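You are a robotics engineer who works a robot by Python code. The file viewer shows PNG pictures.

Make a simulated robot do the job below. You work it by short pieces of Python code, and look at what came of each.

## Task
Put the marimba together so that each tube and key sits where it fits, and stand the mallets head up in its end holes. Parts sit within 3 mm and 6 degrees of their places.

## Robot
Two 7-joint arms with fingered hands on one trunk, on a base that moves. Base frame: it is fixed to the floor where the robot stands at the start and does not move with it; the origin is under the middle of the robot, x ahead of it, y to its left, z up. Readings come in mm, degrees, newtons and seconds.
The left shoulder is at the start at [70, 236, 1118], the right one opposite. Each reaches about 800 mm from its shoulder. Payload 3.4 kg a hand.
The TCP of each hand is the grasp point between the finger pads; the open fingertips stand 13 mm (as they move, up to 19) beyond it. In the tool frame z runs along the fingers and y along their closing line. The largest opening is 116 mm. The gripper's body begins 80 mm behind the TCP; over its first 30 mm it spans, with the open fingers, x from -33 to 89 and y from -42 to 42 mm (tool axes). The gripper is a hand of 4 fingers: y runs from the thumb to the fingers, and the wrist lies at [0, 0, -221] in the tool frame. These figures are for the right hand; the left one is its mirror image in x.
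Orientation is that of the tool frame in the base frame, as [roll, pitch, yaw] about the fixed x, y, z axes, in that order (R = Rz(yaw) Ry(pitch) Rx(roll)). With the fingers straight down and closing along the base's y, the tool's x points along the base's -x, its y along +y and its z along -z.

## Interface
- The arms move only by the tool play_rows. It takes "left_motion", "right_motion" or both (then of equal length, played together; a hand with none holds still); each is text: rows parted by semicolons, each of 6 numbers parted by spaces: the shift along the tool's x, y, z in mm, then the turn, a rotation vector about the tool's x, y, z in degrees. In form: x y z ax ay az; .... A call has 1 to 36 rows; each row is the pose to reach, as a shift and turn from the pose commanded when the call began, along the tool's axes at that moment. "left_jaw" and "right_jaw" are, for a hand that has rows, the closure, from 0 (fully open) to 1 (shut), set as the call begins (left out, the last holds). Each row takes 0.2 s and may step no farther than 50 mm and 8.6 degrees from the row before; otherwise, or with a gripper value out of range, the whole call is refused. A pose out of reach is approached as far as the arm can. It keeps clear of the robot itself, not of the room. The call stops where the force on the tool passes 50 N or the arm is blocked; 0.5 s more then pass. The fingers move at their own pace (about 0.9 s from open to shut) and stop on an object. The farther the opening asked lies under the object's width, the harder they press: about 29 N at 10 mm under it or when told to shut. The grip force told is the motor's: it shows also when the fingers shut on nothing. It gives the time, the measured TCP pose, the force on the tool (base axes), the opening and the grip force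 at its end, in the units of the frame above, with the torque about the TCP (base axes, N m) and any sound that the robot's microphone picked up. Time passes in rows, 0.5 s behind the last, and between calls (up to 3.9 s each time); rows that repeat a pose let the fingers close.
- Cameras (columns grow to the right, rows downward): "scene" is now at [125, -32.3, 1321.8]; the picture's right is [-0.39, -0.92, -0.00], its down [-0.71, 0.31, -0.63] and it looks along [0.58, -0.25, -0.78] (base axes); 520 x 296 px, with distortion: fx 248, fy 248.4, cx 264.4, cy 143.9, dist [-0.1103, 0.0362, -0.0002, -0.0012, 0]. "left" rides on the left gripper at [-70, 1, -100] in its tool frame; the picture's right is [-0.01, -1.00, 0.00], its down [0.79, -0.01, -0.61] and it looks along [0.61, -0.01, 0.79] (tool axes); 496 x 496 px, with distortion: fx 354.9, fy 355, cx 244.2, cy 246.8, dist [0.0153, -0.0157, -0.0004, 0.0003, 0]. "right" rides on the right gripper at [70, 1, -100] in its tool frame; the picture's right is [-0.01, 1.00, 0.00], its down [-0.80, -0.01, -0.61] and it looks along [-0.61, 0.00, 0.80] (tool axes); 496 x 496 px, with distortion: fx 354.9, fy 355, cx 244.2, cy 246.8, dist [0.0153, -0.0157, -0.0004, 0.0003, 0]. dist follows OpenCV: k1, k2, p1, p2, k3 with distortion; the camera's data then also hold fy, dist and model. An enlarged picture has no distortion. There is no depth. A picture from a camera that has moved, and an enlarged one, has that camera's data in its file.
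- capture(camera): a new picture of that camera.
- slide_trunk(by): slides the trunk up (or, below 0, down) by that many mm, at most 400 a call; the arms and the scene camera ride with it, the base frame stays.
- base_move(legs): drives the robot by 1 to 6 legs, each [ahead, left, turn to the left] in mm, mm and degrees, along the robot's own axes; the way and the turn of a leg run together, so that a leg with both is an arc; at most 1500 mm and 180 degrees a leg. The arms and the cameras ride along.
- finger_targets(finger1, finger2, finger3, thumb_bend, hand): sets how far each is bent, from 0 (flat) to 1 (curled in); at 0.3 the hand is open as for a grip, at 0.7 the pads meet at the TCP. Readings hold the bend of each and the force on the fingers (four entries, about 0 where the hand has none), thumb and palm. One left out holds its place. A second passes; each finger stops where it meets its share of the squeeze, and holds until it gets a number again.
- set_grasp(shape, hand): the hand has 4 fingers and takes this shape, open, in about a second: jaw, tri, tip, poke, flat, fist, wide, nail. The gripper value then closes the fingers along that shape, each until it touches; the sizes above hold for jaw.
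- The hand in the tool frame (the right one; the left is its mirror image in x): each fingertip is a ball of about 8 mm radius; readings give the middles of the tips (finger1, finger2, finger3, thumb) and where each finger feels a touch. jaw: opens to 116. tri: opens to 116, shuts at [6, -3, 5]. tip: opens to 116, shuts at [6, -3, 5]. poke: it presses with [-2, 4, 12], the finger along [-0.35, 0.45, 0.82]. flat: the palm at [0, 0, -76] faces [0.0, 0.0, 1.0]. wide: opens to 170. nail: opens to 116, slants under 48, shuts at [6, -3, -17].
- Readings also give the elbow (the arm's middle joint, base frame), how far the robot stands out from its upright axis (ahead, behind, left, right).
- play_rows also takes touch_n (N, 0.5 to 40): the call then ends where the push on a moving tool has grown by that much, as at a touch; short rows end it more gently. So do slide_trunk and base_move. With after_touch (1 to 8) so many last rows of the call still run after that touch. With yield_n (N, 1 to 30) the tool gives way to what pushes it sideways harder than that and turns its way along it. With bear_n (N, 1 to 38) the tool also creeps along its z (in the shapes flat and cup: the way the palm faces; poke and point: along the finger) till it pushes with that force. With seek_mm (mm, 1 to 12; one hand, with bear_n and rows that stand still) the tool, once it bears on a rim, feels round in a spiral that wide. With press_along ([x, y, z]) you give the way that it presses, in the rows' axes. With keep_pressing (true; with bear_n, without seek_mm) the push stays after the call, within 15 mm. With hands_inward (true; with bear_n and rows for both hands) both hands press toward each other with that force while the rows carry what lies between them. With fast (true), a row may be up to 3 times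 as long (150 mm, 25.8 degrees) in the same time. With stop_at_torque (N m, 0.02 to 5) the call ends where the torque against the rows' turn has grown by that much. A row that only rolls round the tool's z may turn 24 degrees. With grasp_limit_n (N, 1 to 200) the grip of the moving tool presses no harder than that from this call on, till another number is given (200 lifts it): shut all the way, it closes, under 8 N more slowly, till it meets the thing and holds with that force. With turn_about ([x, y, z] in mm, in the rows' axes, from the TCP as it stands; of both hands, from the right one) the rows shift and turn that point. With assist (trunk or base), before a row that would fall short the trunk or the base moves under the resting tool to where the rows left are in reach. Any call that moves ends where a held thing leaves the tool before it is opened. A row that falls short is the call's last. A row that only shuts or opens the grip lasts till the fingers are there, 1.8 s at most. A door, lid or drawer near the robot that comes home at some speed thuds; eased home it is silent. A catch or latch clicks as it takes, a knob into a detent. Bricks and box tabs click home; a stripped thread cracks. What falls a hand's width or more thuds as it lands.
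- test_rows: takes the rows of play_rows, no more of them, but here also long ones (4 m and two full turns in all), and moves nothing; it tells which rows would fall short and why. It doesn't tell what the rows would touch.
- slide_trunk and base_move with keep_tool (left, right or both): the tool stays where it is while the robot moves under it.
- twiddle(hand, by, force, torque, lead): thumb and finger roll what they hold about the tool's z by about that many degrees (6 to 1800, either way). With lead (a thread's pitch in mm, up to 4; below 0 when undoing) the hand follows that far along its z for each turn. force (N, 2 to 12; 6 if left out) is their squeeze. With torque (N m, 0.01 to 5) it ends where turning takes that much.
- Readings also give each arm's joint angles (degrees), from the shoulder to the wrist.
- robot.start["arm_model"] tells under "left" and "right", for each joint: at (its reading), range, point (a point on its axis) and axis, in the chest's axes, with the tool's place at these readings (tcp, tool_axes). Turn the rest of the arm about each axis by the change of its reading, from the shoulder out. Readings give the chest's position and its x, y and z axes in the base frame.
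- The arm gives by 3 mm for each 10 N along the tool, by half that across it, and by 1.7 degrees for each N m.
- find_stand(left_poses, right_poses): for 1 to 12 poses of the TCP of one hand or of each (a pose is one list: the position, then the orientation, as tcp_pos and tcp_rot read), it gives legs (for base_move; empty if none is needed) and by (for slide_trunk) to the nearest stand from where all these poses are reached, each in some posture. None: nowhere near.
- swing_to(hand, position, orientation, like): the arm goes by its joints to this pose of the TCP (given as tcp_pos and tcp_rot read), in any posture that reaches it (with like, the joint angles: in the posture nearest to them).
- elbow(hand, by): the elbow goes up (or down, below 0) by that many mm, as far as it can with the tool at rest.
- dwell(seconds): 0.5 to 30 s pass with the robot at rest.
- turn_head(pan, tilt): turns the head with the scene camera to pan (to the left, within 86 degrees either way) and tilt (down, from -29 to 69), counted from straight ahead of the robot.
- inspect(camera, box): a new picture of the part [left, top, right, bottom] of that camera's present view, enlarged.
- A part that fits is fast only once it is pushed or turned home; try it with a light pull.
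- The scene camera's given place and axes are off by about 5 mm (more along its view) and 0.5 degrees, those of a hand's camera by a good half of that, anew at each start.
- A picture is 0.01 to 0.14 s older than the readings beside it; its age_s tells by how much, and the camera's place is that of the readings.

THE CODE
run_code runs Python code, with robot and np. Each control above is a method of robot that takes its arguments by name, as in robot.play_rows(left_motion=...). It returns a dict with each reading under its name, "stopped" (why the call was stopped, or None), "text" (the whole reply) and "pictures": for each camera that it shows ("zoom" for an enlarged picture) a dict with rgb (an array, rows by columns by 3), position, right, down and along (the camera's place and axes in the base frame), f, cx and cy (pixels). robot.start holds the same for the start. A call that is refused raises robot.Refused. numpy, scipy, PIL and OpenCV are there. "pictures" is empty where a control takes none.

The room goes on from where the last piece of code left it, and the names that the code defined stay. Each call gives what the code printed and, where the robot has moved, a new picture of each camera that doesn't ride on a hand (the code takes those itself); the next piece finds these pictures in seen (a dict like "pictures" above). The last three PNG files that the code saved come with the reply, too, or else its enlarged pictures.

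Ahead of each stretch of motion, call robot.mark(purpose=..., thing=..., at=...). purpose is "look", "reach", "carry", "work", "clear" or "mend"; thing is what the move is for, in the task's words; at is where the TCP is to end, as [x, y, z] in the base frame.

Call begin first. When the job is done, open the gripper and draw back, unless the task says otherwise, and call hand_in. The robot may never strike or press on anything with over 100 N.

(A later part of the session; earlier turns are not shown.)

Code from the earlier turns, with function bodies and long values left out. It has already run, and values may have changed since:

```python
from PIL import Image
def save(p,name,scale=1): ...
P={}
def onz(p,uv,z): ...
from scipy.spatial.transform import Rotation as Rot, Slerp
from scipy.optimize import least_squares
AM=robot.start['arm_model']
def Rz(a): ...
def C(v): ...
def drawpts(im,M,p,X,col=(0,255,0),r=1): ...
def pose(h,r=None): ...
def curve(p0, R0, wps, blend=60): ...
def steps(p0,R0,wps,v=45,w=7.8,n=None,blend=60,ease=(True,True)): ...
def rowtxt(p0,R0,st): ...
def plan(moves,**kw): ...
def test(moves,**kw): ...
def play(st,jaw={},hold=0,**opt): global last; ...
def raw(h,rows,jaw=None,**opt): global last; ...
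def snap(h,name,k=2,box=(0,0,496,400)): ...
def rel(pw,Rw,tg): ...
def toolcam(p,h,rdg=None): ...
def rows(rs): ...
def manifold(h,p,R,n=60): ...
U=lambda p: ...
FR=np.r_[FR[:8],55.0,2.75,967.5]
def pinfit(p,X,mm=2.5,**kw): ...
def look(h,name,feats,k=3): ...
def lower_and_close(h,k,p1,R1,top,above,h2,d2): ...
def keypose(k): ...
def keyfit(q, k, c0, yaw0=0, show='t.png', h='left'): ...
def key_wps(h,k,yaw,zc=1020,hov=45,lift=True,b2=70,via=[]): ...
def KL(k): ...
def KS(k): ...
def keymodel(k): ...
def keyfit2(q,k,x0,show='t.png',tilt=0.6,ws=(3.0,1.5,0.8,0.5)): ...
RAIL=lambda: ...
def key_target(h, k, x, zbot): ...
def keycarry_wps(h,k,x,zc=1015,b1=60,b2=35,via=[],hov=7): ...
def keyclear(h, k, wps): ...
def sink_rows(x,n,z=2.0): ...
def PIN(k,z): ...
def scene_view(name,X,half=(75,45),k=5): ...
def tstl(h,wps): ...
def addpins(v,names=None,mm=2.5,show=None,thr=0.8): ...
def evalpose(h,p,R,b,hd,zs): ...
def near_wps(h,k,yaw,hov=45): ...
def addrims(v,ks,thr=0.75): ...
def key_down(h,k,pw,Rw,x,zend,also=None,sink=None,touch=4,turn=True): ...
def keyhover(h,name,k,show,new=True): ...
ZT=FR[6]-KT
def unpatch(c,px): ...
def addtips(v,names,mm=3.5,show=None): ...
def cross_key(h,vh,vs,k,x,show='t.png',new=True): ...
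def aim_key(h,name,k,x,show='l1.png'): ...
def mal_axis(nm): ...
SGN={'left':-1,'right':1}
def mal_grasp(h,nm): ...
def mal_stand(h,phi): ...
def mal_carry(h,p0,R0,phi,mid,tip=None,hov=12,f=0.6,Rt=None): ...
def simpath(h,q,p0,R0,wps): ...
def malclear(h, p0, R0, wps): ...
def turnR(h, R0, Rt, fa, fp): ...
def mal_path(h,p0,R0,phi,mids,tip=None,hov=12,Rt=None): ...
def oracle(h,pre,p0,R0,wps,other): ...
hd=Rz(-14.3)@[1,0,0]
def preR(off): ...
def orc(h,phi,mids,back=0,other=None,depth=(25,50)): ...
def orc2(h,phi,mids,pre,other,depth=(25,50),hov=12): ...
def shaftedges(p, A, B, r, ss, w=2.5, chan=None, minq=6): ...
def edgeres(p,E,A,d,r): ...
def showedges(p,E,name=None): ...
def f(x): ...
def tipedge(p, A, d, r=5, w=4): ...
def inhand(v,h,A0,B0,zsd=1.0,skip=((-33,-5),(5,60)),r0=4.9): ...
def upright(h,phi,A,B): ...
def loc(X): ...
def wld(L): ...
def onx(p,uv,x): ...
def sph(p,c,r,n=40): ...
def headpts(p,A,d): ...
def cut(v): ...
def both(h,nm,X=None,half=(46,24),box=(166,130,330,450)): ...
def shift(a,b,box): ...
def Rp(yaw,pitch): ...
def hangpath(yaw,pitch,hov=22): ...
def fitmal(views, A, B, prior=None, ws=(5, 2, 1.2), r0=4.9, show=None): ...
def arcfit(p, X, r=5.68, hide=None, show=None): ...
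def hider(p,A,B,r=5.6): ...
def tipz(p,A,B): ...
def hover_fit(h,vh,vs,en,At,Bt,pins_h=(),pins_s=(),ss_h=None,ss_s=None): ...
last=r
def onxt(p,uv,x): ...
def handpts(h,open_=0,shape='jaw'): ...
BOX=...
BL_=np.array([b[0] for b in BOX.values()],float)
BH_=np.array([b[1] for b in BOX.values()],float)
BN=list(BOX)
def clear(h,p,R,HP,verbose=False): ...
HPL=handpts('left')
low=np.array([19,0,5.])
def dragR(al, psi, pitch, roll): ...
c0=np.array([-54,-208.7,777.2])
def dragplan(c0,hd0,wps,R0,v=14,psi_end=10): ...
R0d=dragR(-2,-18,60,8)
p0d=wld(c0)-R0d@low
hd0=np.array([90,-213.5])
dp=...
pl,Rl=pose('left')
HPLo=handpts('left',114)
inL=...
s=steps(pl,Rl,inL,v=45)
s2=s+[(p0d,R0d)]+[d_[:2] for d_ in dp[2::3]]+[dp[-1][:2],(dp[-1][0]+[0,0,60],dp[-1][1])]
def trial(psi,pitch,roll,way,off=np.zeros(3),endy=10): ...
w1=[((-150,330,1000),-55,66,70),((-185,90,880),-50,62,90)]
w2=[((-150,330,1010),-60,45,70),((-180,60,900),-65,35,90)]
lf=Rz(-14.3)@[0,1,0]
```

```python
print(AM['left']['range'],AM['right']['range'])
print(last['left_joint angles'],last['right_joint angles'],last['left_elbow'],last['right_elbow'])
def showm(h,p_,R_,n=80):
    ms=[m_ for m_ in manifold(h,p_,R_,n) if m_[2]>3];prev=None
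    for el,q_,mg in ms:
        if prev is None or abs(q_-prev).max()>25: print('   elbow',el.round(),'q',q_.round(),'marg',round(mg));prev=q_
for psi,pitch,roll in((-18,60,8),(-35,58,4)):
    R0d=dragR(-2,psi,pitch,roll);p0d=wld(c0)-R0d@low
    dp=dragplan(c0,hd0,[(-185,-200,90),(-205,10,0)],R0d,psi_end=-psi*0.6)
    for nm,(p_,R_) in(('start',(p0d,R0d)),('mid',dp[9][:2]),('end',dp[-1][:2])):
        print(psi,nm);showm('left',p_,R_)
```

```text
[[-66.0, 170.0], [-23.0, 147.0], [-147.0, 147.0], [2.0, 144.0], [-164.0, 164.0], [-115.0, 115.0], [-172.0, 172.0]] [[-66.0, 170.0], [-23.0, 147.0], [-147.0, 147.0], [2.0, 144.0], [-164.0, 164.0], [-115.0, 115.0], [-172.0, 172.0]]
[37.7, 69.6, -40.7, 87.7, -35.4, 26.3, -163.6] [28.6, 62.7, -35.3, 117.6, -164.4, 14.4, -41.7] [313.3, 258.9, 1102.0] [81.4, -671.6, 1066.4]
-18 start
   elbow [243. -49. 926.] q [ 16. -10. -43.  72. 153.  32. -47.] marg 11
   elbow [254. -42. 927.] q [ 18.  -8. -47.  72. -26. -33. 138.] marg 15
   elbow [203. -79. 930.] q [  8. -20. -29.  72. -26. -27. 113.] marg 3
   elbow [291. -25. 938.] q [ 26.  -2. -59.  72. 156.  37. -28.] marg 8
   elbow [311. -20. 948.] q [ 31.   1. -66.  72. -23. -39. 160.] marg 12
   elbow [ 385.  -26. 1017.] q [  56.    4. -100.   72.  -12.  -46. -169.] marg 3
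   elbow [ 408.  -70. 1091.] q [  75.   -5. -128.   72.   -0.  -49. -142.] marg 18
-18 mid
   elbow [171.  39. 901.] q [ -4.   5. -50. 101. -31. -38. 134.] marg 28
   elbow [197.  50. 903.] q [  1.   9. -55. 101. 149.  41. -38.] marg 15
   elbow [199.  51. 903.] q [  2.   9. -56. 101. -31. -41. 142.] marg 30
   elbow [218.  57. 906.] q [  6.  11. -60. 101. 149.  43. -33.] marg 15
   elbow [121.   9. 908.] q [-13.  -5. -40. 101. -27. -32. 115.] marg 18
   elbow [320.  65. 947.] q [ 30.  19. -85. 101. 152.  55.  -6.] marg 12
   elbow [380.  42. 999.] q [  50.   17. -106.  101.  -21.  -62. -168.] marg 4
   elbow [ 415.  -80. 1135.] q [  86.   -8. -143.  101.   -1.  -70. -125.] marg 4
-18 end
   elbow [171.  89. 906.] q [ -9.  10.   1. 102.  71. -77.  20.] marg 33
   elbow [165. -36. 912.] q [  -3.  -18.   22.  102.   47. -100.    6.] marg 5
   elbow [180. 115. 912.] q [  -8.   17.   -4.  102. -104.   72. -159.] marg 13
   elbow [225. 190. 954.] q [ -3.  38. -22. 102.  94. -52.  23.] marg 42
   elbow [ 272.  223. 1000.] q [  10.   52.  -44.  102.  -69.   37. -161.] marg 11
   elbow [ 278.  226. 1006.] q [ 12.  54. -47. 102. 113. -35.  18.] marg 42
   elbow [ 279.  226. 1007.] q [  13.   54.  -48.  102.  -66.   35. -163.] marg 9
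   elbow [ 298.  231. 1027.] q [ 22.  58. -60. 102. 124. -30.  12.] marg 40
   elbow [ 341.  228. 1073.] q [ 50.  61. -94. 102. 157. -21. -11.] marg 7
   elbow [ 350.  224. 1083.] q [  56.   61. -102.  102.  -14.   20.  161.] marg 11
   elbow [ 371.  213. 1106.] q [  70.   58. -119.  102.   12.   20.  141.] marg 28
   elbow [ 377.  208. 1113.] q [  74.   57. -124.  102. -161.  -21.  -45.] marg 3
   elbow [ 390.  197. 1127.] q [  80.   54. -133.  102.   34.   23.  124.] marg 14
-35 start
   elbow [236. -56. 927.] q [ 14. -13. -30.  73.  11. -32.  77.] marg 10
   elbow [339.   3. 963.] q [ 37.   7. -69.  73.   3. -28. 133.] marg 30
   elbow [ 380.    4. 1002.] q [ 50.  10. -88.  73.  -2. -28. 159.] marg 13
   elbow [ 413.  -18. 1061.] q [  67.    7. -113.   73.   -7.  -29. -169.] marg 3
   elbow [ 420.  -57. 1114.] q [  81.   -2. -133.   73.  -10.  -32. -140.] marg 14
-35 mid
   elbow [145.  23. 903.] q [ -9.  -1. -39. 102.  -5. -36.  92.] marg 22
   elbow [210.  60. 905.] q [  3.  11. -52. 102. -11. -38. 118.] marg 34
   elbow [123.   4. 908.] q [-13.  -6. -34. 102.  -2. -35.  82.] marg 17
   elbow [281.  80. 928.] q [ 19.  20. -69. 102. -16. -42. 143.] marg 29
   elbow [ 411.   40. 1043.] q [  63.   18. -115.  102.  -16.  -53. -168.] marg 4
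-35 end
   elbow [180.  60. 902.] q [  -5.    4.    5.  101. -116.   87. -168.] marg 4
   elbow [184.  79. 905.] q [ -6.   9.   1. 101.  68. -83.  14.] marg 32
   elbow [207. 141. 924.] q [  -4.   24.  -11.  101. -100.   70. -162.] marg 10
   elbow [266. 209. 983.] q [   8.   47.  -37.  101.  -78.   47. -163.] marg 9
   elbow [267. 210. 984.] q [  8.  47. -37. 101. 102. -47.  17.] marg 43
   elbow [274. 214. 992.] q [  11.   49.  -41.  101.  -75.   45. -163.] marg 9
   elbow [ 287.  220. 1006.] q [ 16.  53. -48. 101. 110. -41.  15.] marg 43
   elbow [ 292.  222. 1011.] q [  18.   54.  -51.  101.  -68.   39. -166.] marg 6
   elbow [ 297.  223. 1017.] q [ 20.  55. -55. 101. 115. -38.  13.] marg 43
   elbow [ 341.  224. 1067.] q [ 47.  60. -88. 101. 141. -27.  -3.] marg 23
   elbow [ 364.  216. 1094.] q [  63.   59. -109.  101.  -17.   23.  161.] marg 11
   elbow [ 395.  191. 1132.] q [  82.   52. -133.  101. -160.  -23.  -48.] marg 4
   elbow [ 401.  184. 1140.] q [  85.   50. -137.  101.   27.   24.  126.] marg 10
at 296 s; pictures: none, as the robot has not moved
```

```python
HPR=handpts('right');lowR=np.array([-19,0,5.])
FL=np.diag([-1,-1,1.])
def dragRr(al,psi,pitch,roll): return dragR(al,psi,pitch,roll)@FL
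def dragplanR(c0,R0,al0,al1,cend,n=22):
    out=[];u=np.ones(n);u[:3]=[0.3,0.55,0.8];u[-2:]=[0.7,0.35];u=np.cumsum(u)/u.sum()
    for f_ in u:
        fp=np.interp(f_,[0,0.45,0.7,1],[0,0.7,0.93,1]);fa=np.interp(f_,[0,0.15,0.45,1],[0,0,0.25,1])
        c=c0+(np.r_[cend,c0[2]]-c0)*fp;R=Rz((al1-al0)*fa)@R0;a=np.radians(al0+(al1-al0)*fa)
        out.append((wld(c)-R@lowR,R,c,c[:2]+144*np.array([np.cos(a),np.sin(a)])))
    return out
pr,Rr=pose('right')
def trialR(psi,pitch,roll,way,al1=66,cend=(-192,-200),ret=False):
    R0d=dragRr(-2,psi,pitch,roll);p0d=wld(c0)-R0d@lowR
    dp=dragplanR(c0,R0d,-2,al1,cend)
    inR=[(wld(p_),dragRr(a_,0,t_,0),b_) for p_,a_,t_,b_ in way]+[(p0d+[0,0,40]-R0d[:,2]*55,R0d,40),(p0d+[0,0,16]-R0d[:,2]*4,R0d)]
    s=steps(pr,Rr,inR,v=45)
    if ret: return s,dp,p0d,R0d
    s2=s+[(p0d,R0d)]+[d_[:2] for d_ in dp[1::2]]
    t=robot.test_rows(right_motion=rowtxt(pr,Rr,s2[:36]))['text'].split('\n')[0]
    return len(s),round(min(clear('right',p_,R_,HPR)[0] for p_,R_ in s)),round(min(clear('right',d_[0],d_[1],HPR)[0] for d_ in dp)),t[:150]
for psi,pitch,roll in((-8,61,10),(-18,60,8)):
    for nm,way in(('a',[((-150,-260,1030),20,70,60)]),('b',[((-140,-250,1030),10,50,60)]),('c',[((-140,-250,1030),-10,80,60)])):
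        print(psi,nm,*trialR(psi,pitch,roll,way))
    s,dp,p0d,R0d=trialR(psi,pitch,roll,way,ret=True)
    for nm,(p_,R_) in(('start',(p0d,R0d)),('mid',dp[10][:2]),('end',dp[-1][:2])):
        print(psi,nm);showm('right',p_,R_,50)
```

```text
-8 a 12 13 8 right hand would fall short: row 4, 5, 6, 7, 8, 9, 10, 11, 12, 13, 14, 15, 16, 17, 18, 19, 20 (row 4: joint 4, 5 at its end (1 is at the shoulder); sh
-8 b 13 13 8 right hand would fall short: row 18, 19, 20, 21, 22, 23, 24, 25 (row 18: joint 3, 5 at its end (1 is at the shoulder); short by 9.0 mm and 3.0 degrees
-8 c 13 13 8 right hand would fall short: row 4, 5, 6, 7, 8, 9, 10, 11, 12, 13, 14, 15, 16, 17, 18, 19, 20, 21 (row 4: the arm would meet the robot's body; short b
-8 start
   elbow [  95. -417.  905.] q [  3.   1. -31.  92. 129.  56. -37.] marg 24
   elbow [  95. -419.  905.] q [  3.   1. -32.  92. -51. -57. 143.] marg 24
   elbow [  83. -357.  911.] q [ -3. -12. -19.  92. 121.  46. -46.] marg 11
   elbow [  82. -343.  914.] q [ -4. -16. -16.  92. -61. -43. 132.] marg 7
   elbow [ 138. -503.  929.] q [ 19.  18. -55.  92. 144.  71. -20.] marg 20
   elbow [ 162. -529.  950.] q [ 28.  22. -66.  92. -29. -76. 168.] marg 4
   elbow [ 243. -559. 1036.] q [  58.   25. -104.   92.   -5.  -83. -167.] marg 5
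   elbow [ 308. -511. 1129.] q [  84.   10. -138.   92. -160.   80.   39.] marg 4
-8 mid
   elbow [  -0. -507.  922.] q [-12.  25. -40. 116. 139.  49. -39.] marg 25
   elbow [ -39. -345.  929.] q [-29.  -9. -16. 116. 151.  27. -85.] marg 13
   elbow [ -38. -341.  930.] q [-30.  -9. -16. 116. -29. -27.  94.] marg 14
   elbow [  26. -545.  934.] q [ -3.  32. -49. 116. -40. -55. 150.] marg 22
   elbow [ -36. -320.  936.] q [-31. -14. -13. 116. -24. -25.  84.] marg 9
   elbow [ -35. -318.  937.] q [-31. -15. -13. 116. 157.  25. -97.] marg 7
   elbow [  41. -561.  942.] q [  1.  36. -55. 116. 141.  58. -25.] marg 23
   elbow [ -33. -306.  942.] q [-32. -18. -12. 116. -19. -24.  77.] marg 5
   elbow [  64. -580.  955.] q [  9.  39. -64. 116. -37. -62. 161.] marg 11
   elbow [  70. -585.  958.] q [ 11.  40. -66. 116. 144.  63. -18.] marg 20
   elbow [ 184. -616. 1037.] q [  54.   41. -111.  116.  156.   78.    9.] marg 8
   elbow [ 196. -615. 1046.] q [  58.   40. -116.  116.  -22.  -79. -168.] marg 4
-8 end
   elbow [ -33. -419.  916.] q [ -24.    4.    2.  116. -120.   57. -169.] marg 3
   elbow [ -39. -448.  920.] q [-24.  11.  -1. 116.  63. -51.  15.] marg 28
   elbow [   7. -329.  921.] q [-21. -18.  14. 116.  51. -73.  -1.] marg 5
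   elbow [ -22. -585.  971.] q [ -16.   43.  -24.  116. -111.   23. -145.] marg 27
   elbow [   7. -627. 1004.] q [ -6.  55. -39. 116.  61. -12.  53.] marg 28
   elbow [  20. -640. 1018.] q [   1.   59.  -47.  116. -131.    8. -112.] marg 28
   elbow [  34. -651. 1031.] q [   9.   62.  -56.  116. -157.    5.  -82.] marg 7
   elbow [  37. -653. 1033.] q [ 10.  62. -58. 116.  15.  -5. 107.] marg 28
   elbow [  55. -662. 1050.] q [ 22.  65. -72. 116. -35.  -6. 161.] marg 11
   elbow [  78. -670. 1068.] q [ 38.  66. -90. 116. 121.  11.  10.] marg 28
   elbow [ 127. -674. 1106.] q [  68.   62. -124.  116.  -68.  -22. -151.] marg 21
-18 a 13 13 10 right hand would fall short: row 4, 5, 6, 7, 8, 9, 10, 11, 12, 13, 14, 15, 16, 17, 18, 19, 20, 21, 22 (row 4: joint 4, 5 at its end (1 is at the shoul
-18 b 14 13 10 right hand would fall short: row 21, 22, 23, 24, 25, 26 (row 21: joint 3, 5 at its end (1 is at the shoulder); short by 14.0 mm and 9.0 degrees; anoth
-18 c 13 13 10 right hand would fall short: row 4, 5, 6, 7, 8, 9, 10, 11, 12, 13, 14, 15, 16, 17, 18, 19, 20, 21, 22 (row 4: the arm would meet the robot's body; sho
-18 start
   elbow [ 109. -382.  910.] q [  4.  -8. -28.  86. -61. -61. 151.] marg 15
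   elbow [ 107. -375.  911.] q [  3.  -9. -26.  86. 118.  59. -30.] marg 14
   elbow [ 105. -366.  912.] q [  2. -11. -24.  86. -64. -58. 149.] marg 12
   elbow [ 101. -330.  921.] q [ -1. -19. -17.  86. 109.  50. -35.] marg 4
   elbow [ 182. -508.  951.] q [ 30.  17. -67.  86. 151.  84.  -5.] marg 13
   elbow [ 264. -534. 1043.] q [  62.   18. -108.   86.    3.  -90. -159.] marg 13
   elbow [ 298. -514. 1094.] q [  76.   11. -126.   86. -161.   87.   35.] marg 3
   elbow [ 316. -486. 1127.] q [  84.    4. -138.   86.   30.  -83. -136.] marg 9
-18 mid
   elbow [   2. -470.  912.] q [-13.  17. -39. 113. -49. -55. 146.] marg 26
   elbow [  19. -498.  916.] q [ -8.  22. -45. 113. 133.  60. -29.] marg 31
   elbow [  61. -546.  933.] q [  5.  31. -59. 113. -41. -69. 162.] marg 10
   elbow [ 185. -598. 1014.] q [  48.   37. -105.  113.  158.   86.   10.] marg 6
-18 end
   elbow [ -51. -410.  923.] q [ -28.    4.   -1.  119. -127.   47. -158.] marg 14
   elbow [ -46. -540.  951.] q [-23.  33. -18. 119.  48. -25.  51.] marg 25
   elbow [ -25. -588.  975.] q [ -17.   45.  -28.  119. -148.   17. -104.] marg 16
   elbow [ -24. -590.  976.] q [-16.  45. -29. 119.  31. -17.  78.] marg 25
   elbow [ -20. -596.  980.] q [ -15.   47.  -31.  119. -152.   16.  -97.] marg 12
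   elbow [ -10. -610.  990.] q [-12.  50. -35. 119.  17. -15.  97.] marg 25
   elbow [  26. -643. 1021.] q [  4.  60. -55. 119. 160.  15. -36.] marg 4
   elbow [  99. -670. 1076.] q [  49.   64. -105.  119.  131.   27.    9.] marg 25
   elbow [ 128. -671. 1096.] q [  64.   60. -122.  119.  -52.  -32. -162.] marg 10
at 296 s; pictures: scene
```

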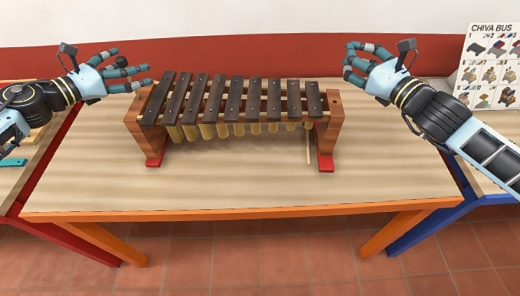

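```python
from scipy.interpolate import PchipInterpolator as PC
def dragplanR(c0,psi,pitch,roll,al0=-2,al1=80,cend=(-188,-200),n=26,pend=4):
    out=[];u=np.ones(n);u[:3]=[0.3,0.55,0.8];u[-2:]=[0.7,0.35];u=np.cumsum(u)/u.sum()
    for f_ in u:
        fp=PC([0,0.3,0.55,0.75,1],[0,0.55,0.9,1,1])(f_);ft=PC([0,0.1,0.35,0.6,1],[0,0.06,0.55,1,1])(f_);fa=PC([0,0.25,0.55,1],[0,0,0.2,1])(f_)
        c=c0+(np.r_[cend,c0[2]]-c0)*fp+[0,0,0.3*ft];al=al0+(al1-al0)*fa;fr_=PC([0,0.12,0.45,1],[0,0,1,1])(f_)
        R=dragRr(al,psi*(1-fr_),pitch+(pend-pitch)*ft,roll*(1-fr_));a=np.radians(al)
        out.append((wld(c)-R@lowR,R,c,c[:2]+144*np.array([np.cos(a),np.sin(a)])))
    return out
def trialR(psi,pitch,roll,way,ret=False,**kw):
    R0d=dragRr(-2,psi,pitch,roll);p0d=wld(c0)-R0d@lowR
    dp=dragplanR(c0,psi,pitch,roll,**kw)
    inR=[(wld(p_),dragRr(a_,0,t_,0),b_) for p_,a_,t_,b_ in way]+[(p0d+[0,0,30]-R0d[:,2]*70,dragRr(-2,psi,pitch-6,roll),40),(p0d+[0,0,14]-R0d[:,2]*2,R0d)]
    s=steps(pr,Rr,inR,v=42)
    if ret: return s,dp,p0d,R0d
    s2=s+[(p0d,R0d)]+[d_[:2] for d_ in dp[1::2]]
    t=robot.test_rows(right_motion=rowtxt(pr,Rr,s2[:36]))['text'].split('\n')[0]
    mx=max(np.degrees(Rot.from_matrix(a[1].T@b[1]).magnitude()) for a,b in zip(dp[:-1],dp[1:]))
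    return len(s),round(min(clear('right',p_,R_,HPR)[0] for p_,R_ in s)),round(min(clear('right',d_[0],d_[1],HPR)[0] for d_ in dp)),round(mx,1),t[:150]
for psi,pitch,roll in((-8,61,10),(-14,60,9),(-18,58,8),(-12,57,10)):
    for nm,way in(('b',[((-140,-250,1030),10,50,60)]),('d',[((-160,-245,1020),10,40,70)])):
        print(psi,pitch,nm,*trialR(psi,pitch,roll,way))
```

```text
-8 61 b 14 11 8 7.9 every row is in reach
-8 61 d 15 11 8 7.9 every row is in reach
-14 60 b 14 12 10 7.9 every row is in reach
-14 60 d 15 12 10 7.9 every row is in reach
-18 58 b 14 11 11 7.9 every row is in reach
-18 58 d 16 11 11 7.9 every row is in reach
-12 57 b 14 10 10 7.9 every row is in reach
-12 57 d 15 10 10 7.9 every row is in reach
at 296 s; pictures: scene
```

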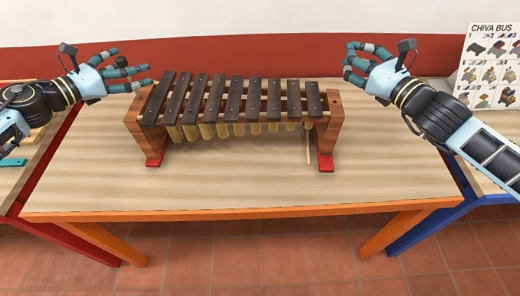

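```python
DP=(-14,59,9)
R0d=dragRr(-2,*DP);p0d=wld(c0)-R0d@lowR
pr,Rr=pose('right');pl,Rl=pose('left')
inR=[(wld((-148,-248,1025)),dragRr(10,0,47,0),65),(p0d+[0,0,24]-R0d[:,2]*55,dragRr(-2,DP[0],DP[1]-3,DP[2]))]
outL=[(pl-Rl[:,2]*70,Rl,25),(pl-Rl[:,2]*150+[15,15,15],Rl)]
mv={'right':inR,'left':outL};t,n=test(mv,v=40);print(t,n)
st=plan(mv,v=40);print([round(clear('right',p_,R_,HPR)[0]) for p_,R_ in st['right']],[round(clear('left',p_,R_,HPLo)[0]) for p_,R_ in st['left']])
if t.startswith('every'):
    robot.mark(purpose='mend',thing='fallen mallet',at=[float(x) for x in p0d])
    r=play(st)
    print(r['right_joint angles'],r['right_elbow'],r['right_fingertips'])
    m=snap('right','d1',k=2,box=(0,0,496,496));save(m,'a.png')
    s_=scene_view('d1s',np.array([540,-430,850.]),half=(65,55),k=6);save(s_,'b.png')
```

```text
every row is in reach
left fingertips at the last pose, as now bent (base frame): [[717.0, 152.0, 1102.0], [712.0, 157.0, 1065.0], [614.0, 75.0, 1064.0], [617.0, 69.0, 1101.0]]
right fingertips at the last pose, as now bent (base frame): [[526.0, -414.0, 860.0], [507.0, -407.0, 828.0], [512.0, -397.0, 826.0], [530.0, -406.0, 859.0]] 13
[93, 87, 77, 70, 70, 74, 71, 53, 38, 34, 27, 36, 41] [36, 36, 37, 41, 47, 55, 64, 73, 82, 91, 101, 109, 112]
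right t=299.0 n=13 pos [ 516.6 -403.2  845.5] rot [163.4, -57.2, -18.6] err [ 1.   1.1 -0.7] 0.2deg F [0.6, 0.4, -0.3] w 0.1 gf 11.9 stop None
left t=299.0 n=13 pos [ 662.2  118.2 1085.6] rot [178.6, 79.7, 128.4] err [ 0.6  2.3 -0.1] 0.2deg F [-0.5, -0.6, 0.9] w 115.9 gf 0.0 stop None
  >> ["left joints allow a turn about the tool's z of: [20.0, -350.0]", "right joints allow a turn about the tool's z of: [140.0, -220.0]"]
[76.8, 18.9, -116.8, 103.9, -161.9, 97.1, 26.0] [287.8, -546.2, 1103.6] [[18.0, 5.3, 5.2], [-19.1, 4.1, 5.2], [-19.9, -7.2, 4.3], [19.2, -5.3, 4.7]]
at 299 s; pictures: scene, a.png, b.png
```

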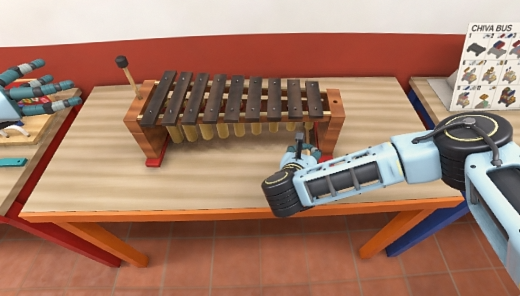

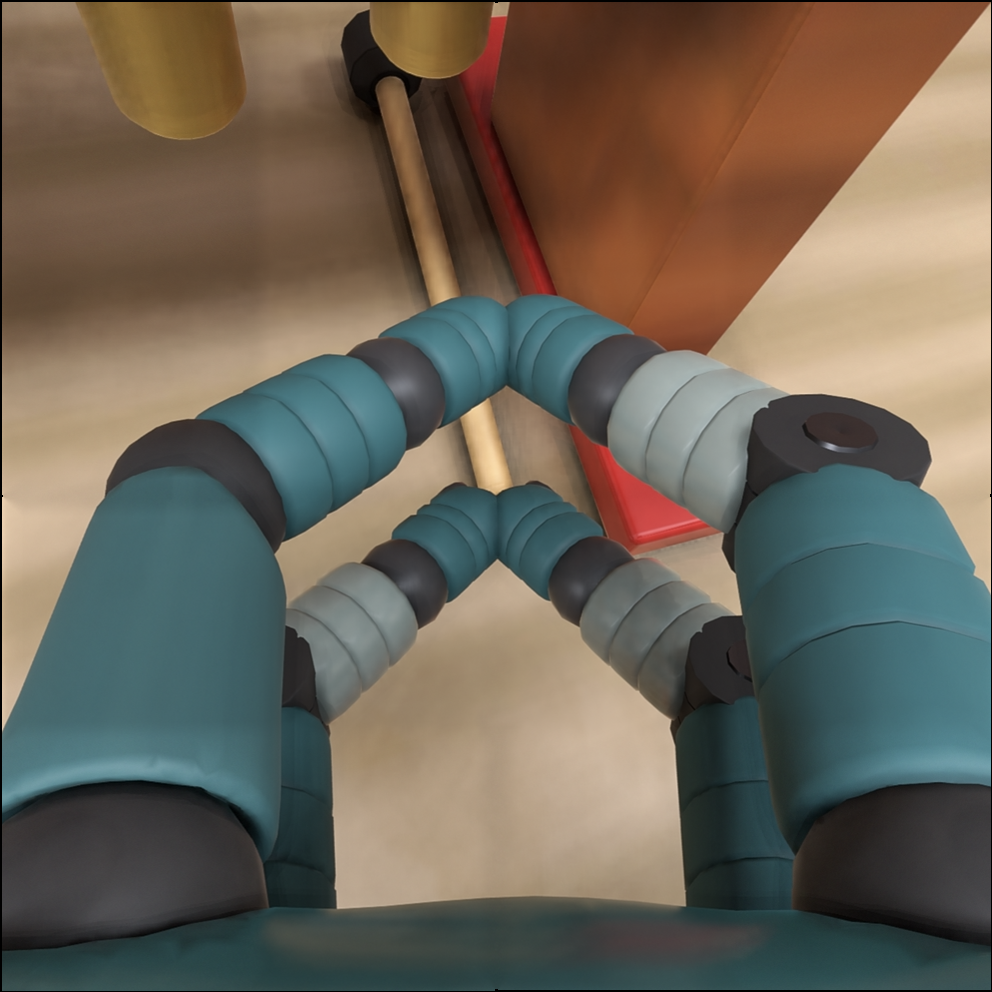

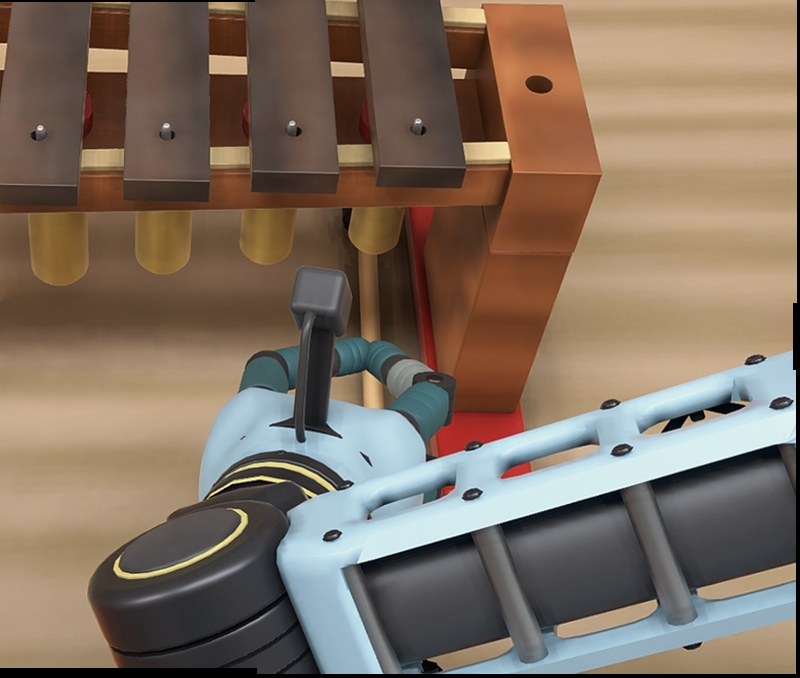

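```python
Aw=wld((-72.2,-208.1,ZT+5));dw=wld((57.1,-212.4,772.6))-Aw;dw[2]=np.linalg.norm(dw[:2])*0.049;dw/=np.linalg.norm(dw)
p=C('fall');E=shaftedges(p,Aw,Aw+150*dw,4.9,np.arange(6,120,4),w=2.5,chan=(1,0,-1),minq=1);nn=np.cross([0,0,1],dw)
def f2(x,p,E):
    A_=Aw+x[0]*nn;d_=Aw+150*dw+x[1]*nn-A_;return edgeres(p,E,A_,d_/np.linalg.norm(d_),x[2])/0.15
s=least_squares(f2,[0,0,4.9],args=(p,E),loss='cauchy');print('scene',s.x,len(E));xs=s.x
p=C('d1');E=shaftedges(p,Aw,Aw+150*dw,4.9,np.r_[np.arange(12,32,3),np.arange(64,140,4)],w=4,chan=(1,0,-1),minq=1)
s=least_squares(f2,[0,0,4.9],args=(p,E),loss='cauchy');print('hand',s.x,len(E));xh=s.x
im=showedges(p,E);M=np.eye(2,3)
for nm in('footR','legR'):
    lo,hi=BOX[nm];drawpts(im,M,p,np.array([wld((x,y,z)) for x in(lo[0],hi[0]) for y in(lo[1],hi[1]) for z in(lo[2],hi[2])]),(0,0,255),3)
q=toolcam(P['d1'],'right');print('groove',onxt(q,(498,525),-19),onxt(q,(509,345),19))
drawpts(im,M,p,wld(c0)-[0,0,9.6],(255,0,0),3);Image.fromarray(im).save('a.png')
```

```text
scene [0.1 0.5 4.8] 58
hand [1.  1.2 4.9] 50
groove [-19.   -0.7   6.2] [19.   1.1  5.7]
at 299 s; pictures: a.png
```

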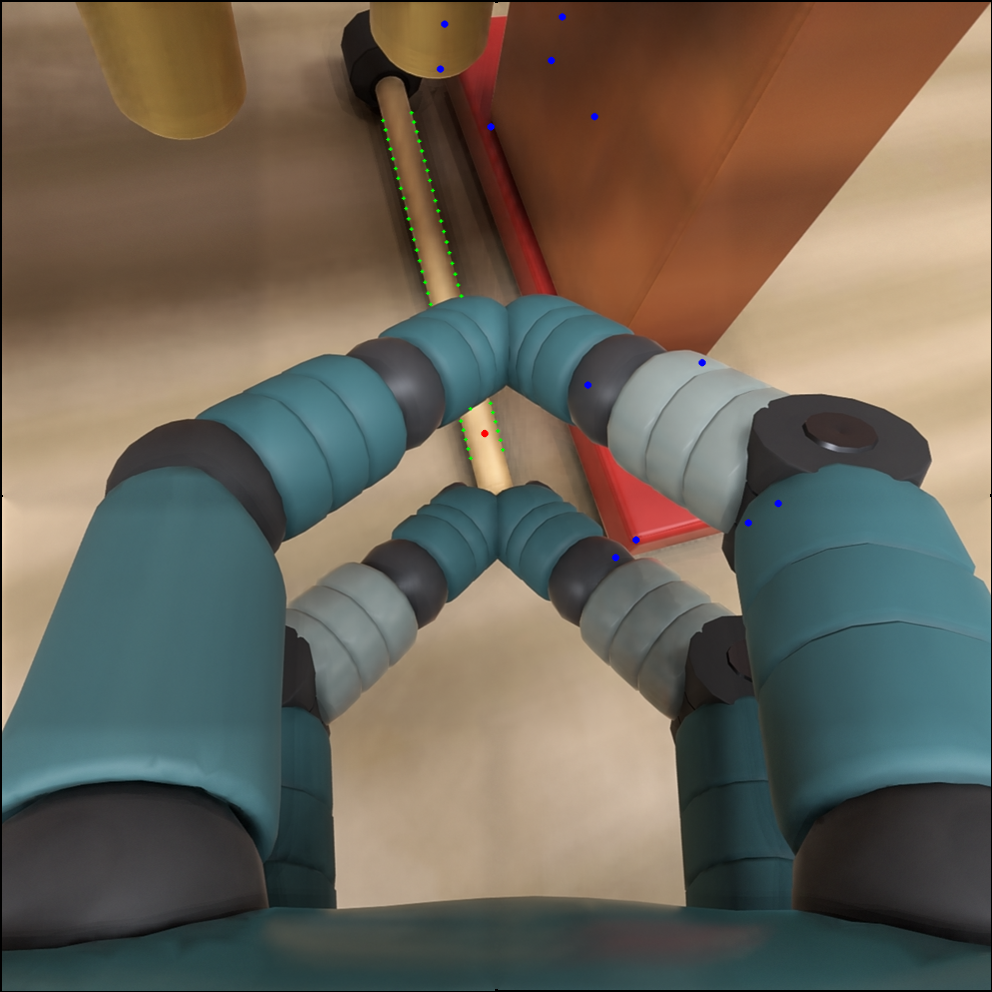

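```python
lowR=np.array([-19,-0.9,5.])
cw=Aw+18*dw+(1.0+1.6)*nn+[0,0,10.2];p0d=cw-R0d@lowR;print(loc(cw))
pr,Rr=pose('right')
s=steps(pr,Rr,[(p0d+[0,0,12],R0d,10),(p0d+[0,0,4],R0d)],v=9,ease=(False,False))+[(p0d-[0,0,z],R0d) for z in(-2,0,1.5,3,4.5)]
print(len(s),[round(clear('right',p_,R_,HPR)[0]) for p_,R_ in s])
r=play({'right':s},touch_n=3)
pr,Rr=pose('right');print(loc(pr+Rr@lowR),r['right_fingertips'],r.get('right_touch'),r['right_finger forces'])
m=snap('right','d2',k=2,box=(0,0,496,496));save(m,'a.png')
s_=scene_view('d2s',np.array([540,-430,850.]),half=(45,45),k=6);save(s_,'b.png',1.3)
```

```text
[ -54.1 -206.1  777.7]
13 [39, 35, 30, 26, 21, 17, 12, 12, 12, 11, 10, 9, 8]
right t=303.5 n=13 pos [ 552.4 -433.3  795.4] rot [162.8, -59.9, -17.9] err [-1.7 -1.4  3.2] 0.3deg F [0.2, -0.1, 3.1] w 0.1 gf 5.4 stop stopped in row 13 (right hand): the force on the tool changed by as much as was asked; the commanded pose now lies on the row's line, as far along as the tool got
  >> ["right joints allow a turn about the tool's z of: [140.0, -220.0]", "stopped in row 13 (right hand): the force on the tool changed by as much as was asked; the commanded pose now lies on the row's line, as far along as the tool got"]
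[ -55.4 -207.8  776.4] [[18.8, 6.3, 5.6], [-19.1, 4.1, 5.2], [-19.4, -7.3, 5.2], [19.5, -6.1, 5.1]] None [0.0, 0.1, 0.0, 0.0, 0.0, 0.0]
at 304 s; pictures: scene, a.png, b.png
```

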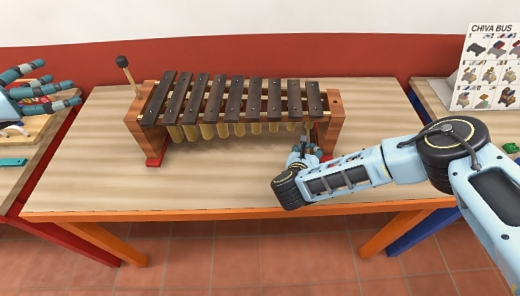

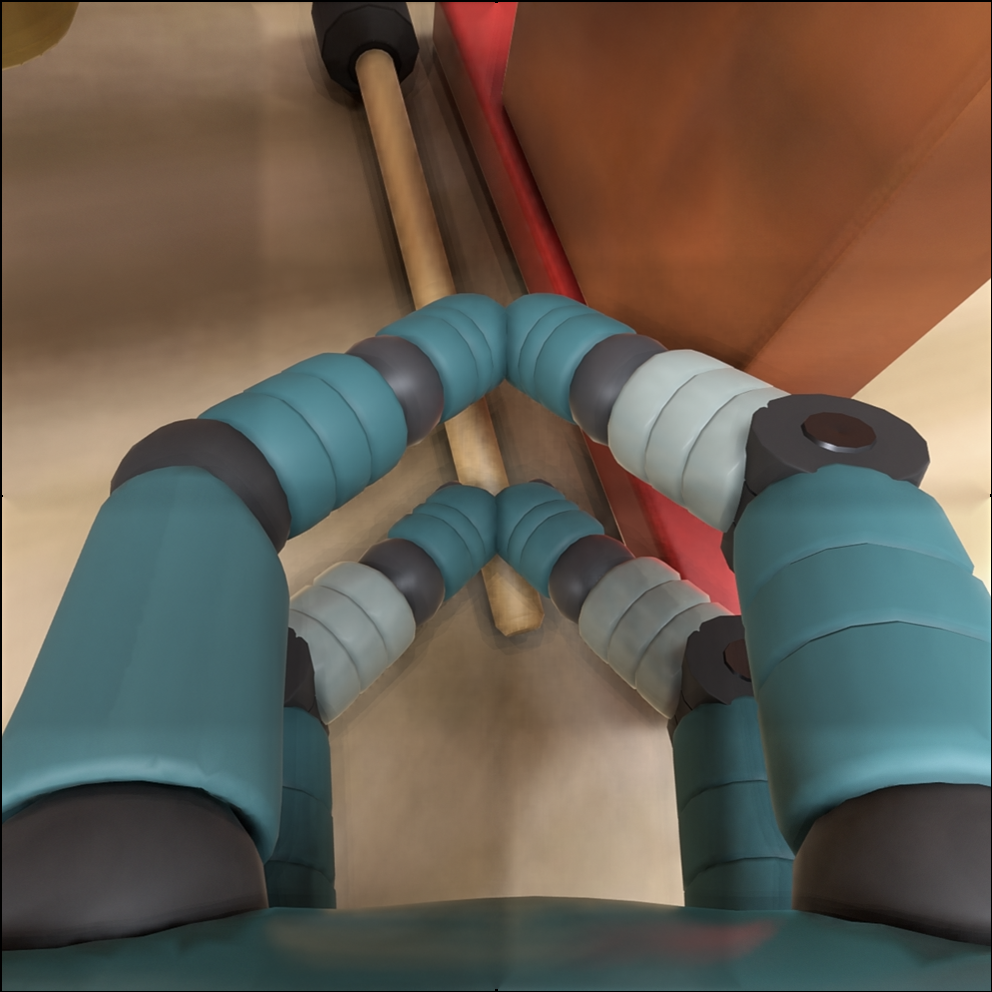

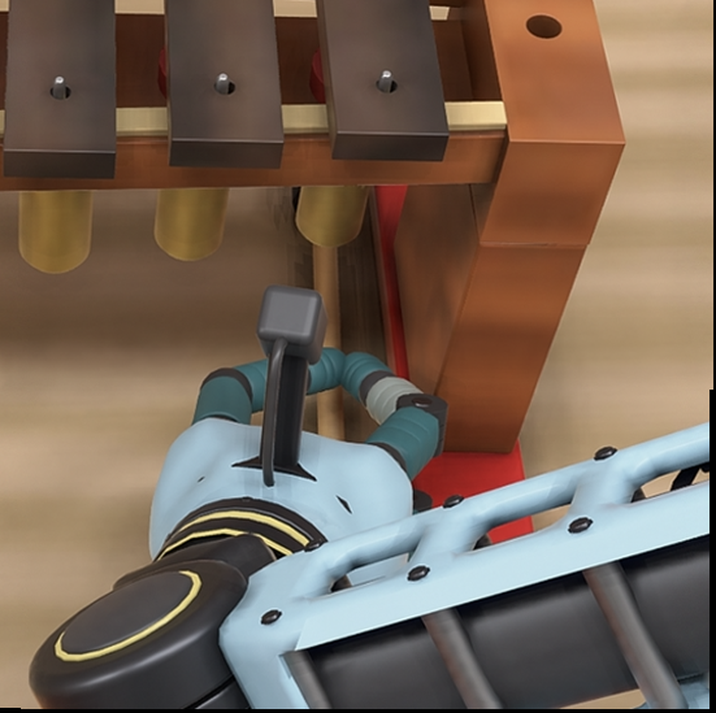

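```python
c1=loc(pr+Rr@lowR)
dp=dragplanR(c1,*DP,n=28);dp0=(wld(c1)-R0d@lowR,R0d)
seg=dp[:11];rs=rel(*dp0,[d_[:2] for d_ in seg]);print(seg[-1][2],np.degrees(np.arccos(-seg[-1][1][2,2])))
print(robot.test_rows(right_motion=rows(rel(*dp0,[d_[:2] for d_ in dp])))['text'].split('\n')[0][:200])
robot.mark(purpose='mend',thing='fallen mallet',at=[float(x) for x in dp[-1][0]])
r=raw('right',rs,bear_n=4,press_along=[float(x) for x in Rr.T@[0,0,-1.]])
pr,Rr=pose('right');print(loc(pr+Rr@lowR),r['right_fingertips'],r.get('right_touch'),r['right_finger forces'],r['right_joint angles'])
m=snap('right','d3',k=2,box=(0,0,496,496));save(m,'a.png')
```

```text
[-144.7 -202.6  776.6] 25.970867217547042
every row is in reach
right t=306.5 pos [476.6, -407.5, 783.0] rot [178.9, -25.8, -15.9] F [0.6, -0.3, 3.2] w 0.1 gf 11.9 ff [0.0, 0.1, 0.0, 0.1, 0.0, 0.1] stop None
[-145.2 -203.6  770.2] [[19.3, 5.5, 5.0], [-19.1, 4.1, 5.2], [-19.4, -7.1, 4.3], [19.5, -4.3, 3.5]] None [0.0, 0.1, 0.0, 0.1, 0.0, 0.1] [82.6, 33.9, -118.1, 108.4, -137.1, 62.8, 6.6]
at 306 s; pictures: scene, a.png
```

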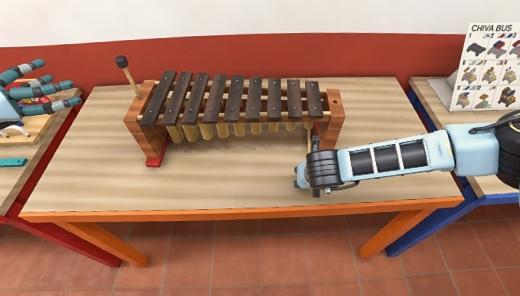

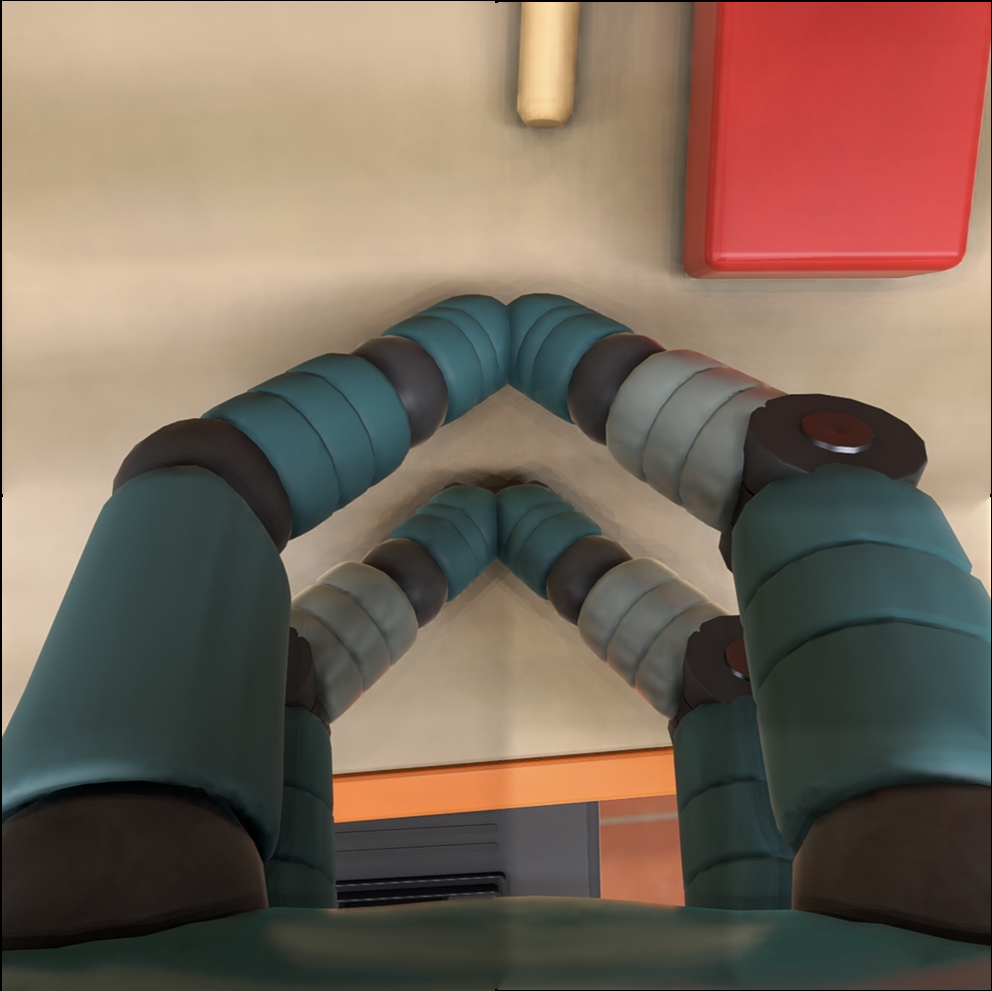

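```python
p=C('d3')
print('tip',loc(onz(p,(545,122),ZT+3)),'shaft',loc(onz(p,(549,10),ZT+6)),'foot corner top',loc(onz(p,(707,262),778.3)),'foot bottom',loc(onz(p,(684,270),ZT)),'foot inner far bottom',loc(onz(p,(692,10),ZT)),'top',loc(onz(p,(716,10),778.3)))
s_=scene_view('d3s',np.array([560,-440,830.]),half=(45,45),k=6);save(s_,'b.png',1.3)
for op in(15,18):
  for pitch in(45,52,58):
    for psi,roll in((0,0),(-10,0),(-20,0),(-30,0),(-10,6),(-20,6),(0,8)):
        HP=handpts('right',op);R=dragRr(-2,psi,pitch,roll);z=ZT+9.3+(8+op/2)*np.sin(np.radians(roll))
        p_=wld((-62,-208.3,z))-R@lowR
        print(op,pitch,psi,roll,*clear('right',p_,R,HP,True))
```

```text
tip [ -71.8 -210.   764.6] shaft [ -55.1 -210.2  767.6] foot corner top [ -97.3 -236.   778.3] foot bottom [ -96.9 -236.9  761.6] foot inner far bottom [ -52.6 -236.2  761.6] top [ -59.6 -235.4  778.3]
15 45 0 0 {'legR': (-6, 0), 'footR': (-3, 0), 'rail9': (2, 2), 'rail8': (2, 2)} table 1.3
15 45 -10 0 {'legR': (-4, 0), 'footR': (-1, 0), 'rail9': (0, 2), 'rail8': (1, 2)} table 1.3
15 45 -20 0 {'legR': (-3, 0), 'rail9': (-1, 2), 'rail8': (0, 2), 'footR': (2, 0)} table 1.3
15 45 -30 0 {'legR': (-4, 0), 'rail9': (-3, 2), 'rail8': (-1, 2), 'footR': (5, 0)} table 1.3
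15 45 -10 6 {'rail8': (-3, 2), 'legR': (-1, 0), 'rail9': (0, 2), 'footR': (2, 0)} table 1.5
15 45 -20 6 {'rail8': (-5, 2), 'rail9': (-2, 2), 'legR': (0, 0), 'footR': (5, 0)} table 1.6
15 45 0 8 {'rail8': (-2, 2), 'legR': (-2, 0), 'rail9': (1, 2), 'footR': (2, 0)} table 1.6
15 52 0 0 {'footR': (-4, 0), 'legR': (-3, 0), 'rail8': (17, 2), 'rail9': (19, 2)} table 1.3
15 52 -10 0 {'footR': (-2, 0), 'legR': (-1, 0), 'rail8': (15, 2), 'rail9': (17, 2)} table 1.3
15 52 -20 0 {'legR': (-1, 0), 'footR': (1, 0), 'rail8': (12, 2), 'rail9': (15, 2)} table 1.3
15 52 -30 0 {'legR': (-2, 0), 'footR': (6, 0), 'rail8': (9, 2), 'rail9': (12, 2)} table 1.3
15 52 -10 6 {'footR': (2, 0), 'legR': (3, 0), 'rail8': (14, 2), 'rail9': (17, 2)} table 1.5
15 52 -20 6 {'legR': (3, 0), 'footR': (4, 0), 'rail8': (11, 2), 'rail9': (14, 2)} table 1.6
15 52 0 8 {'footR': (1, 0), 'legR': (2, 0), 'rail8': (15, 2), 'rail9': (18, 2)} table 1.6
15 58 0 0 {'footR': (-5, 0), 'legR': (1, 0), 'rail8': (31, 2), 'rail9': (34, 2)} table 1.3
15 58 -10 0 {'footR': (-3, 0), 'legR': (2, 0), 'rail8': (29, 2), 'rail9': (31, 2)} table 1.3
15 58 -20 0 {'footR': (0, 0), 'legR': (1, 0), 'rail8': (26, 2), 'rail9': (28, 2)} table 1.3
15 58 -30 0 {'legR': (1, 0), 'footR': (5, 0), 'rail8': (22, 2), 'rail9': (24, 2)} table 1.3
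15 58 -10 6 {'footR': (1, 0), 'legR': (5, 0), 'rail8': (28, 2), 'rail9': (31, 2)} table 1.5
15 58 -20 6 {'footR': (4, 0), 'legR': (5, 0), 'rail8': (25, 2), 'rail9': (28, 2)} table 1.6
15 58 0 8 {'footR': (0, 0), 'legR': (5, 0), 'rail8': (30, 2), 'rail9': (33, 2)} table 1.6
18 45 0 0 {'legR': (-6, 0), 'footR': (-3, 0), 'rail9': (2, 2), 'rail8': (2, 2)} table 1.3
18 45 -10 0 {'legR': (-4, 0), 'footR': (-2, 0), 'rail9': (0, 2), 'rail8': (1, 2)} table 1.3
18 45 -20 0 {'legR': (-4, 0), 'rail9': (-1, 2), 'rail8': (0, 2), 'footR': (1, 0)} table 1.3
18 45 -30 0 {'legR': (-5, 0), 'rail9': (-3, 2), 'rail8': (-1, 2), 'footR': (4, 0)} table 1.3
18 45 -10 6 {'rail8': (-3, 2), 'legR': (-2, 0), 'rail9': (0, 2), 'footR': (1, 0)} table 1.5
18 45 -20 6 {'rail8': (-5, 2), 'rail9': (-2, 2), 'legR': (-1, 0), 'footR': (3, 0)} table 1.6
18 45 0 8 {'legR': (-2, 0), 'rail8': (-2, 2), 'footR': (1, 0), 'rail9': (1, 2)} table 1.6
18 52 0 0 {'footR': (-5, 0), 'legR': (-3, 0), 'rail8': (17, 2), 'rail9': (19, 2)} table 1.3
18 52 -10 0 {'footR': (-3, 0), 'legR': (-2, 0), 'rail8': (15, 2), 'rail9': (17, 2)} table 1.3
18 52 -20 0 {'legR': (-2, 0), 'footR': (0, 0), 'rail8': (12, 2), 'rail9': (15, 2)} table 1.3
18 52 -30 0 {'legR': (-3, 0), 'footR': (5, 0), 'rail8': (9, 2), 'rail9': (12, 2)} table 1.3
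18 52 -10 6 {'footR': (1, 0), 'legR': (2, 0), 'rail8': (14, 2), 'rail9': (17, 2)} table 1.5
18 52 -20 6 {'legR': (2, 0), 'footR': (3, 0), 'rail8': (11, 2), 'rail9': (14, 2)} table 1.6
18 52 0 8 {'footR': (0, 0), 'legR': (1, 0), 'rail8': (15, 2), 'rail9': (18, 2)} table 1.6
18 58 0 0 {'footR': (-6, 0), 'legR': (0, 0), 'rail8': (31, 2), 'rail9': (34, 2)} table 1.3
18 58 -10 0 {'footR': (-4, 0), 'legR': (0, 0), 'rail8': (29, 2), 'rail9': (31, 2)} table 1.3
18 58 -20 0 {'footR': (0, 0), 'legR': (0, 0), 'rail8': (26, 2), 'rail9': (28, 2)} table 1.3
18 58 -30 0 {'legR': (0, 0), 'footR': (5, 0), 'rail8': (22, 2), 'rail9': (24, 2)} table 1.3
18 58 -10 6 {'footR': (0, 0), 'legR': (4, 0), 'rail8': (28, 2), 'rail9': (31, 2)} table 1.5
18 58 -20 6 {'footR': (3, 0), 'legR': (4, 0), 'rail8': (25, 2), 'rail9': (28, 2)} table 1.6
18 58 0 8 {'footR': (-1, 0), 'legR': (4, 0), 'rail8': (30, 2), 'rail9': (33, 2)} table 1.6
at 306 s; pictures: b.png
```

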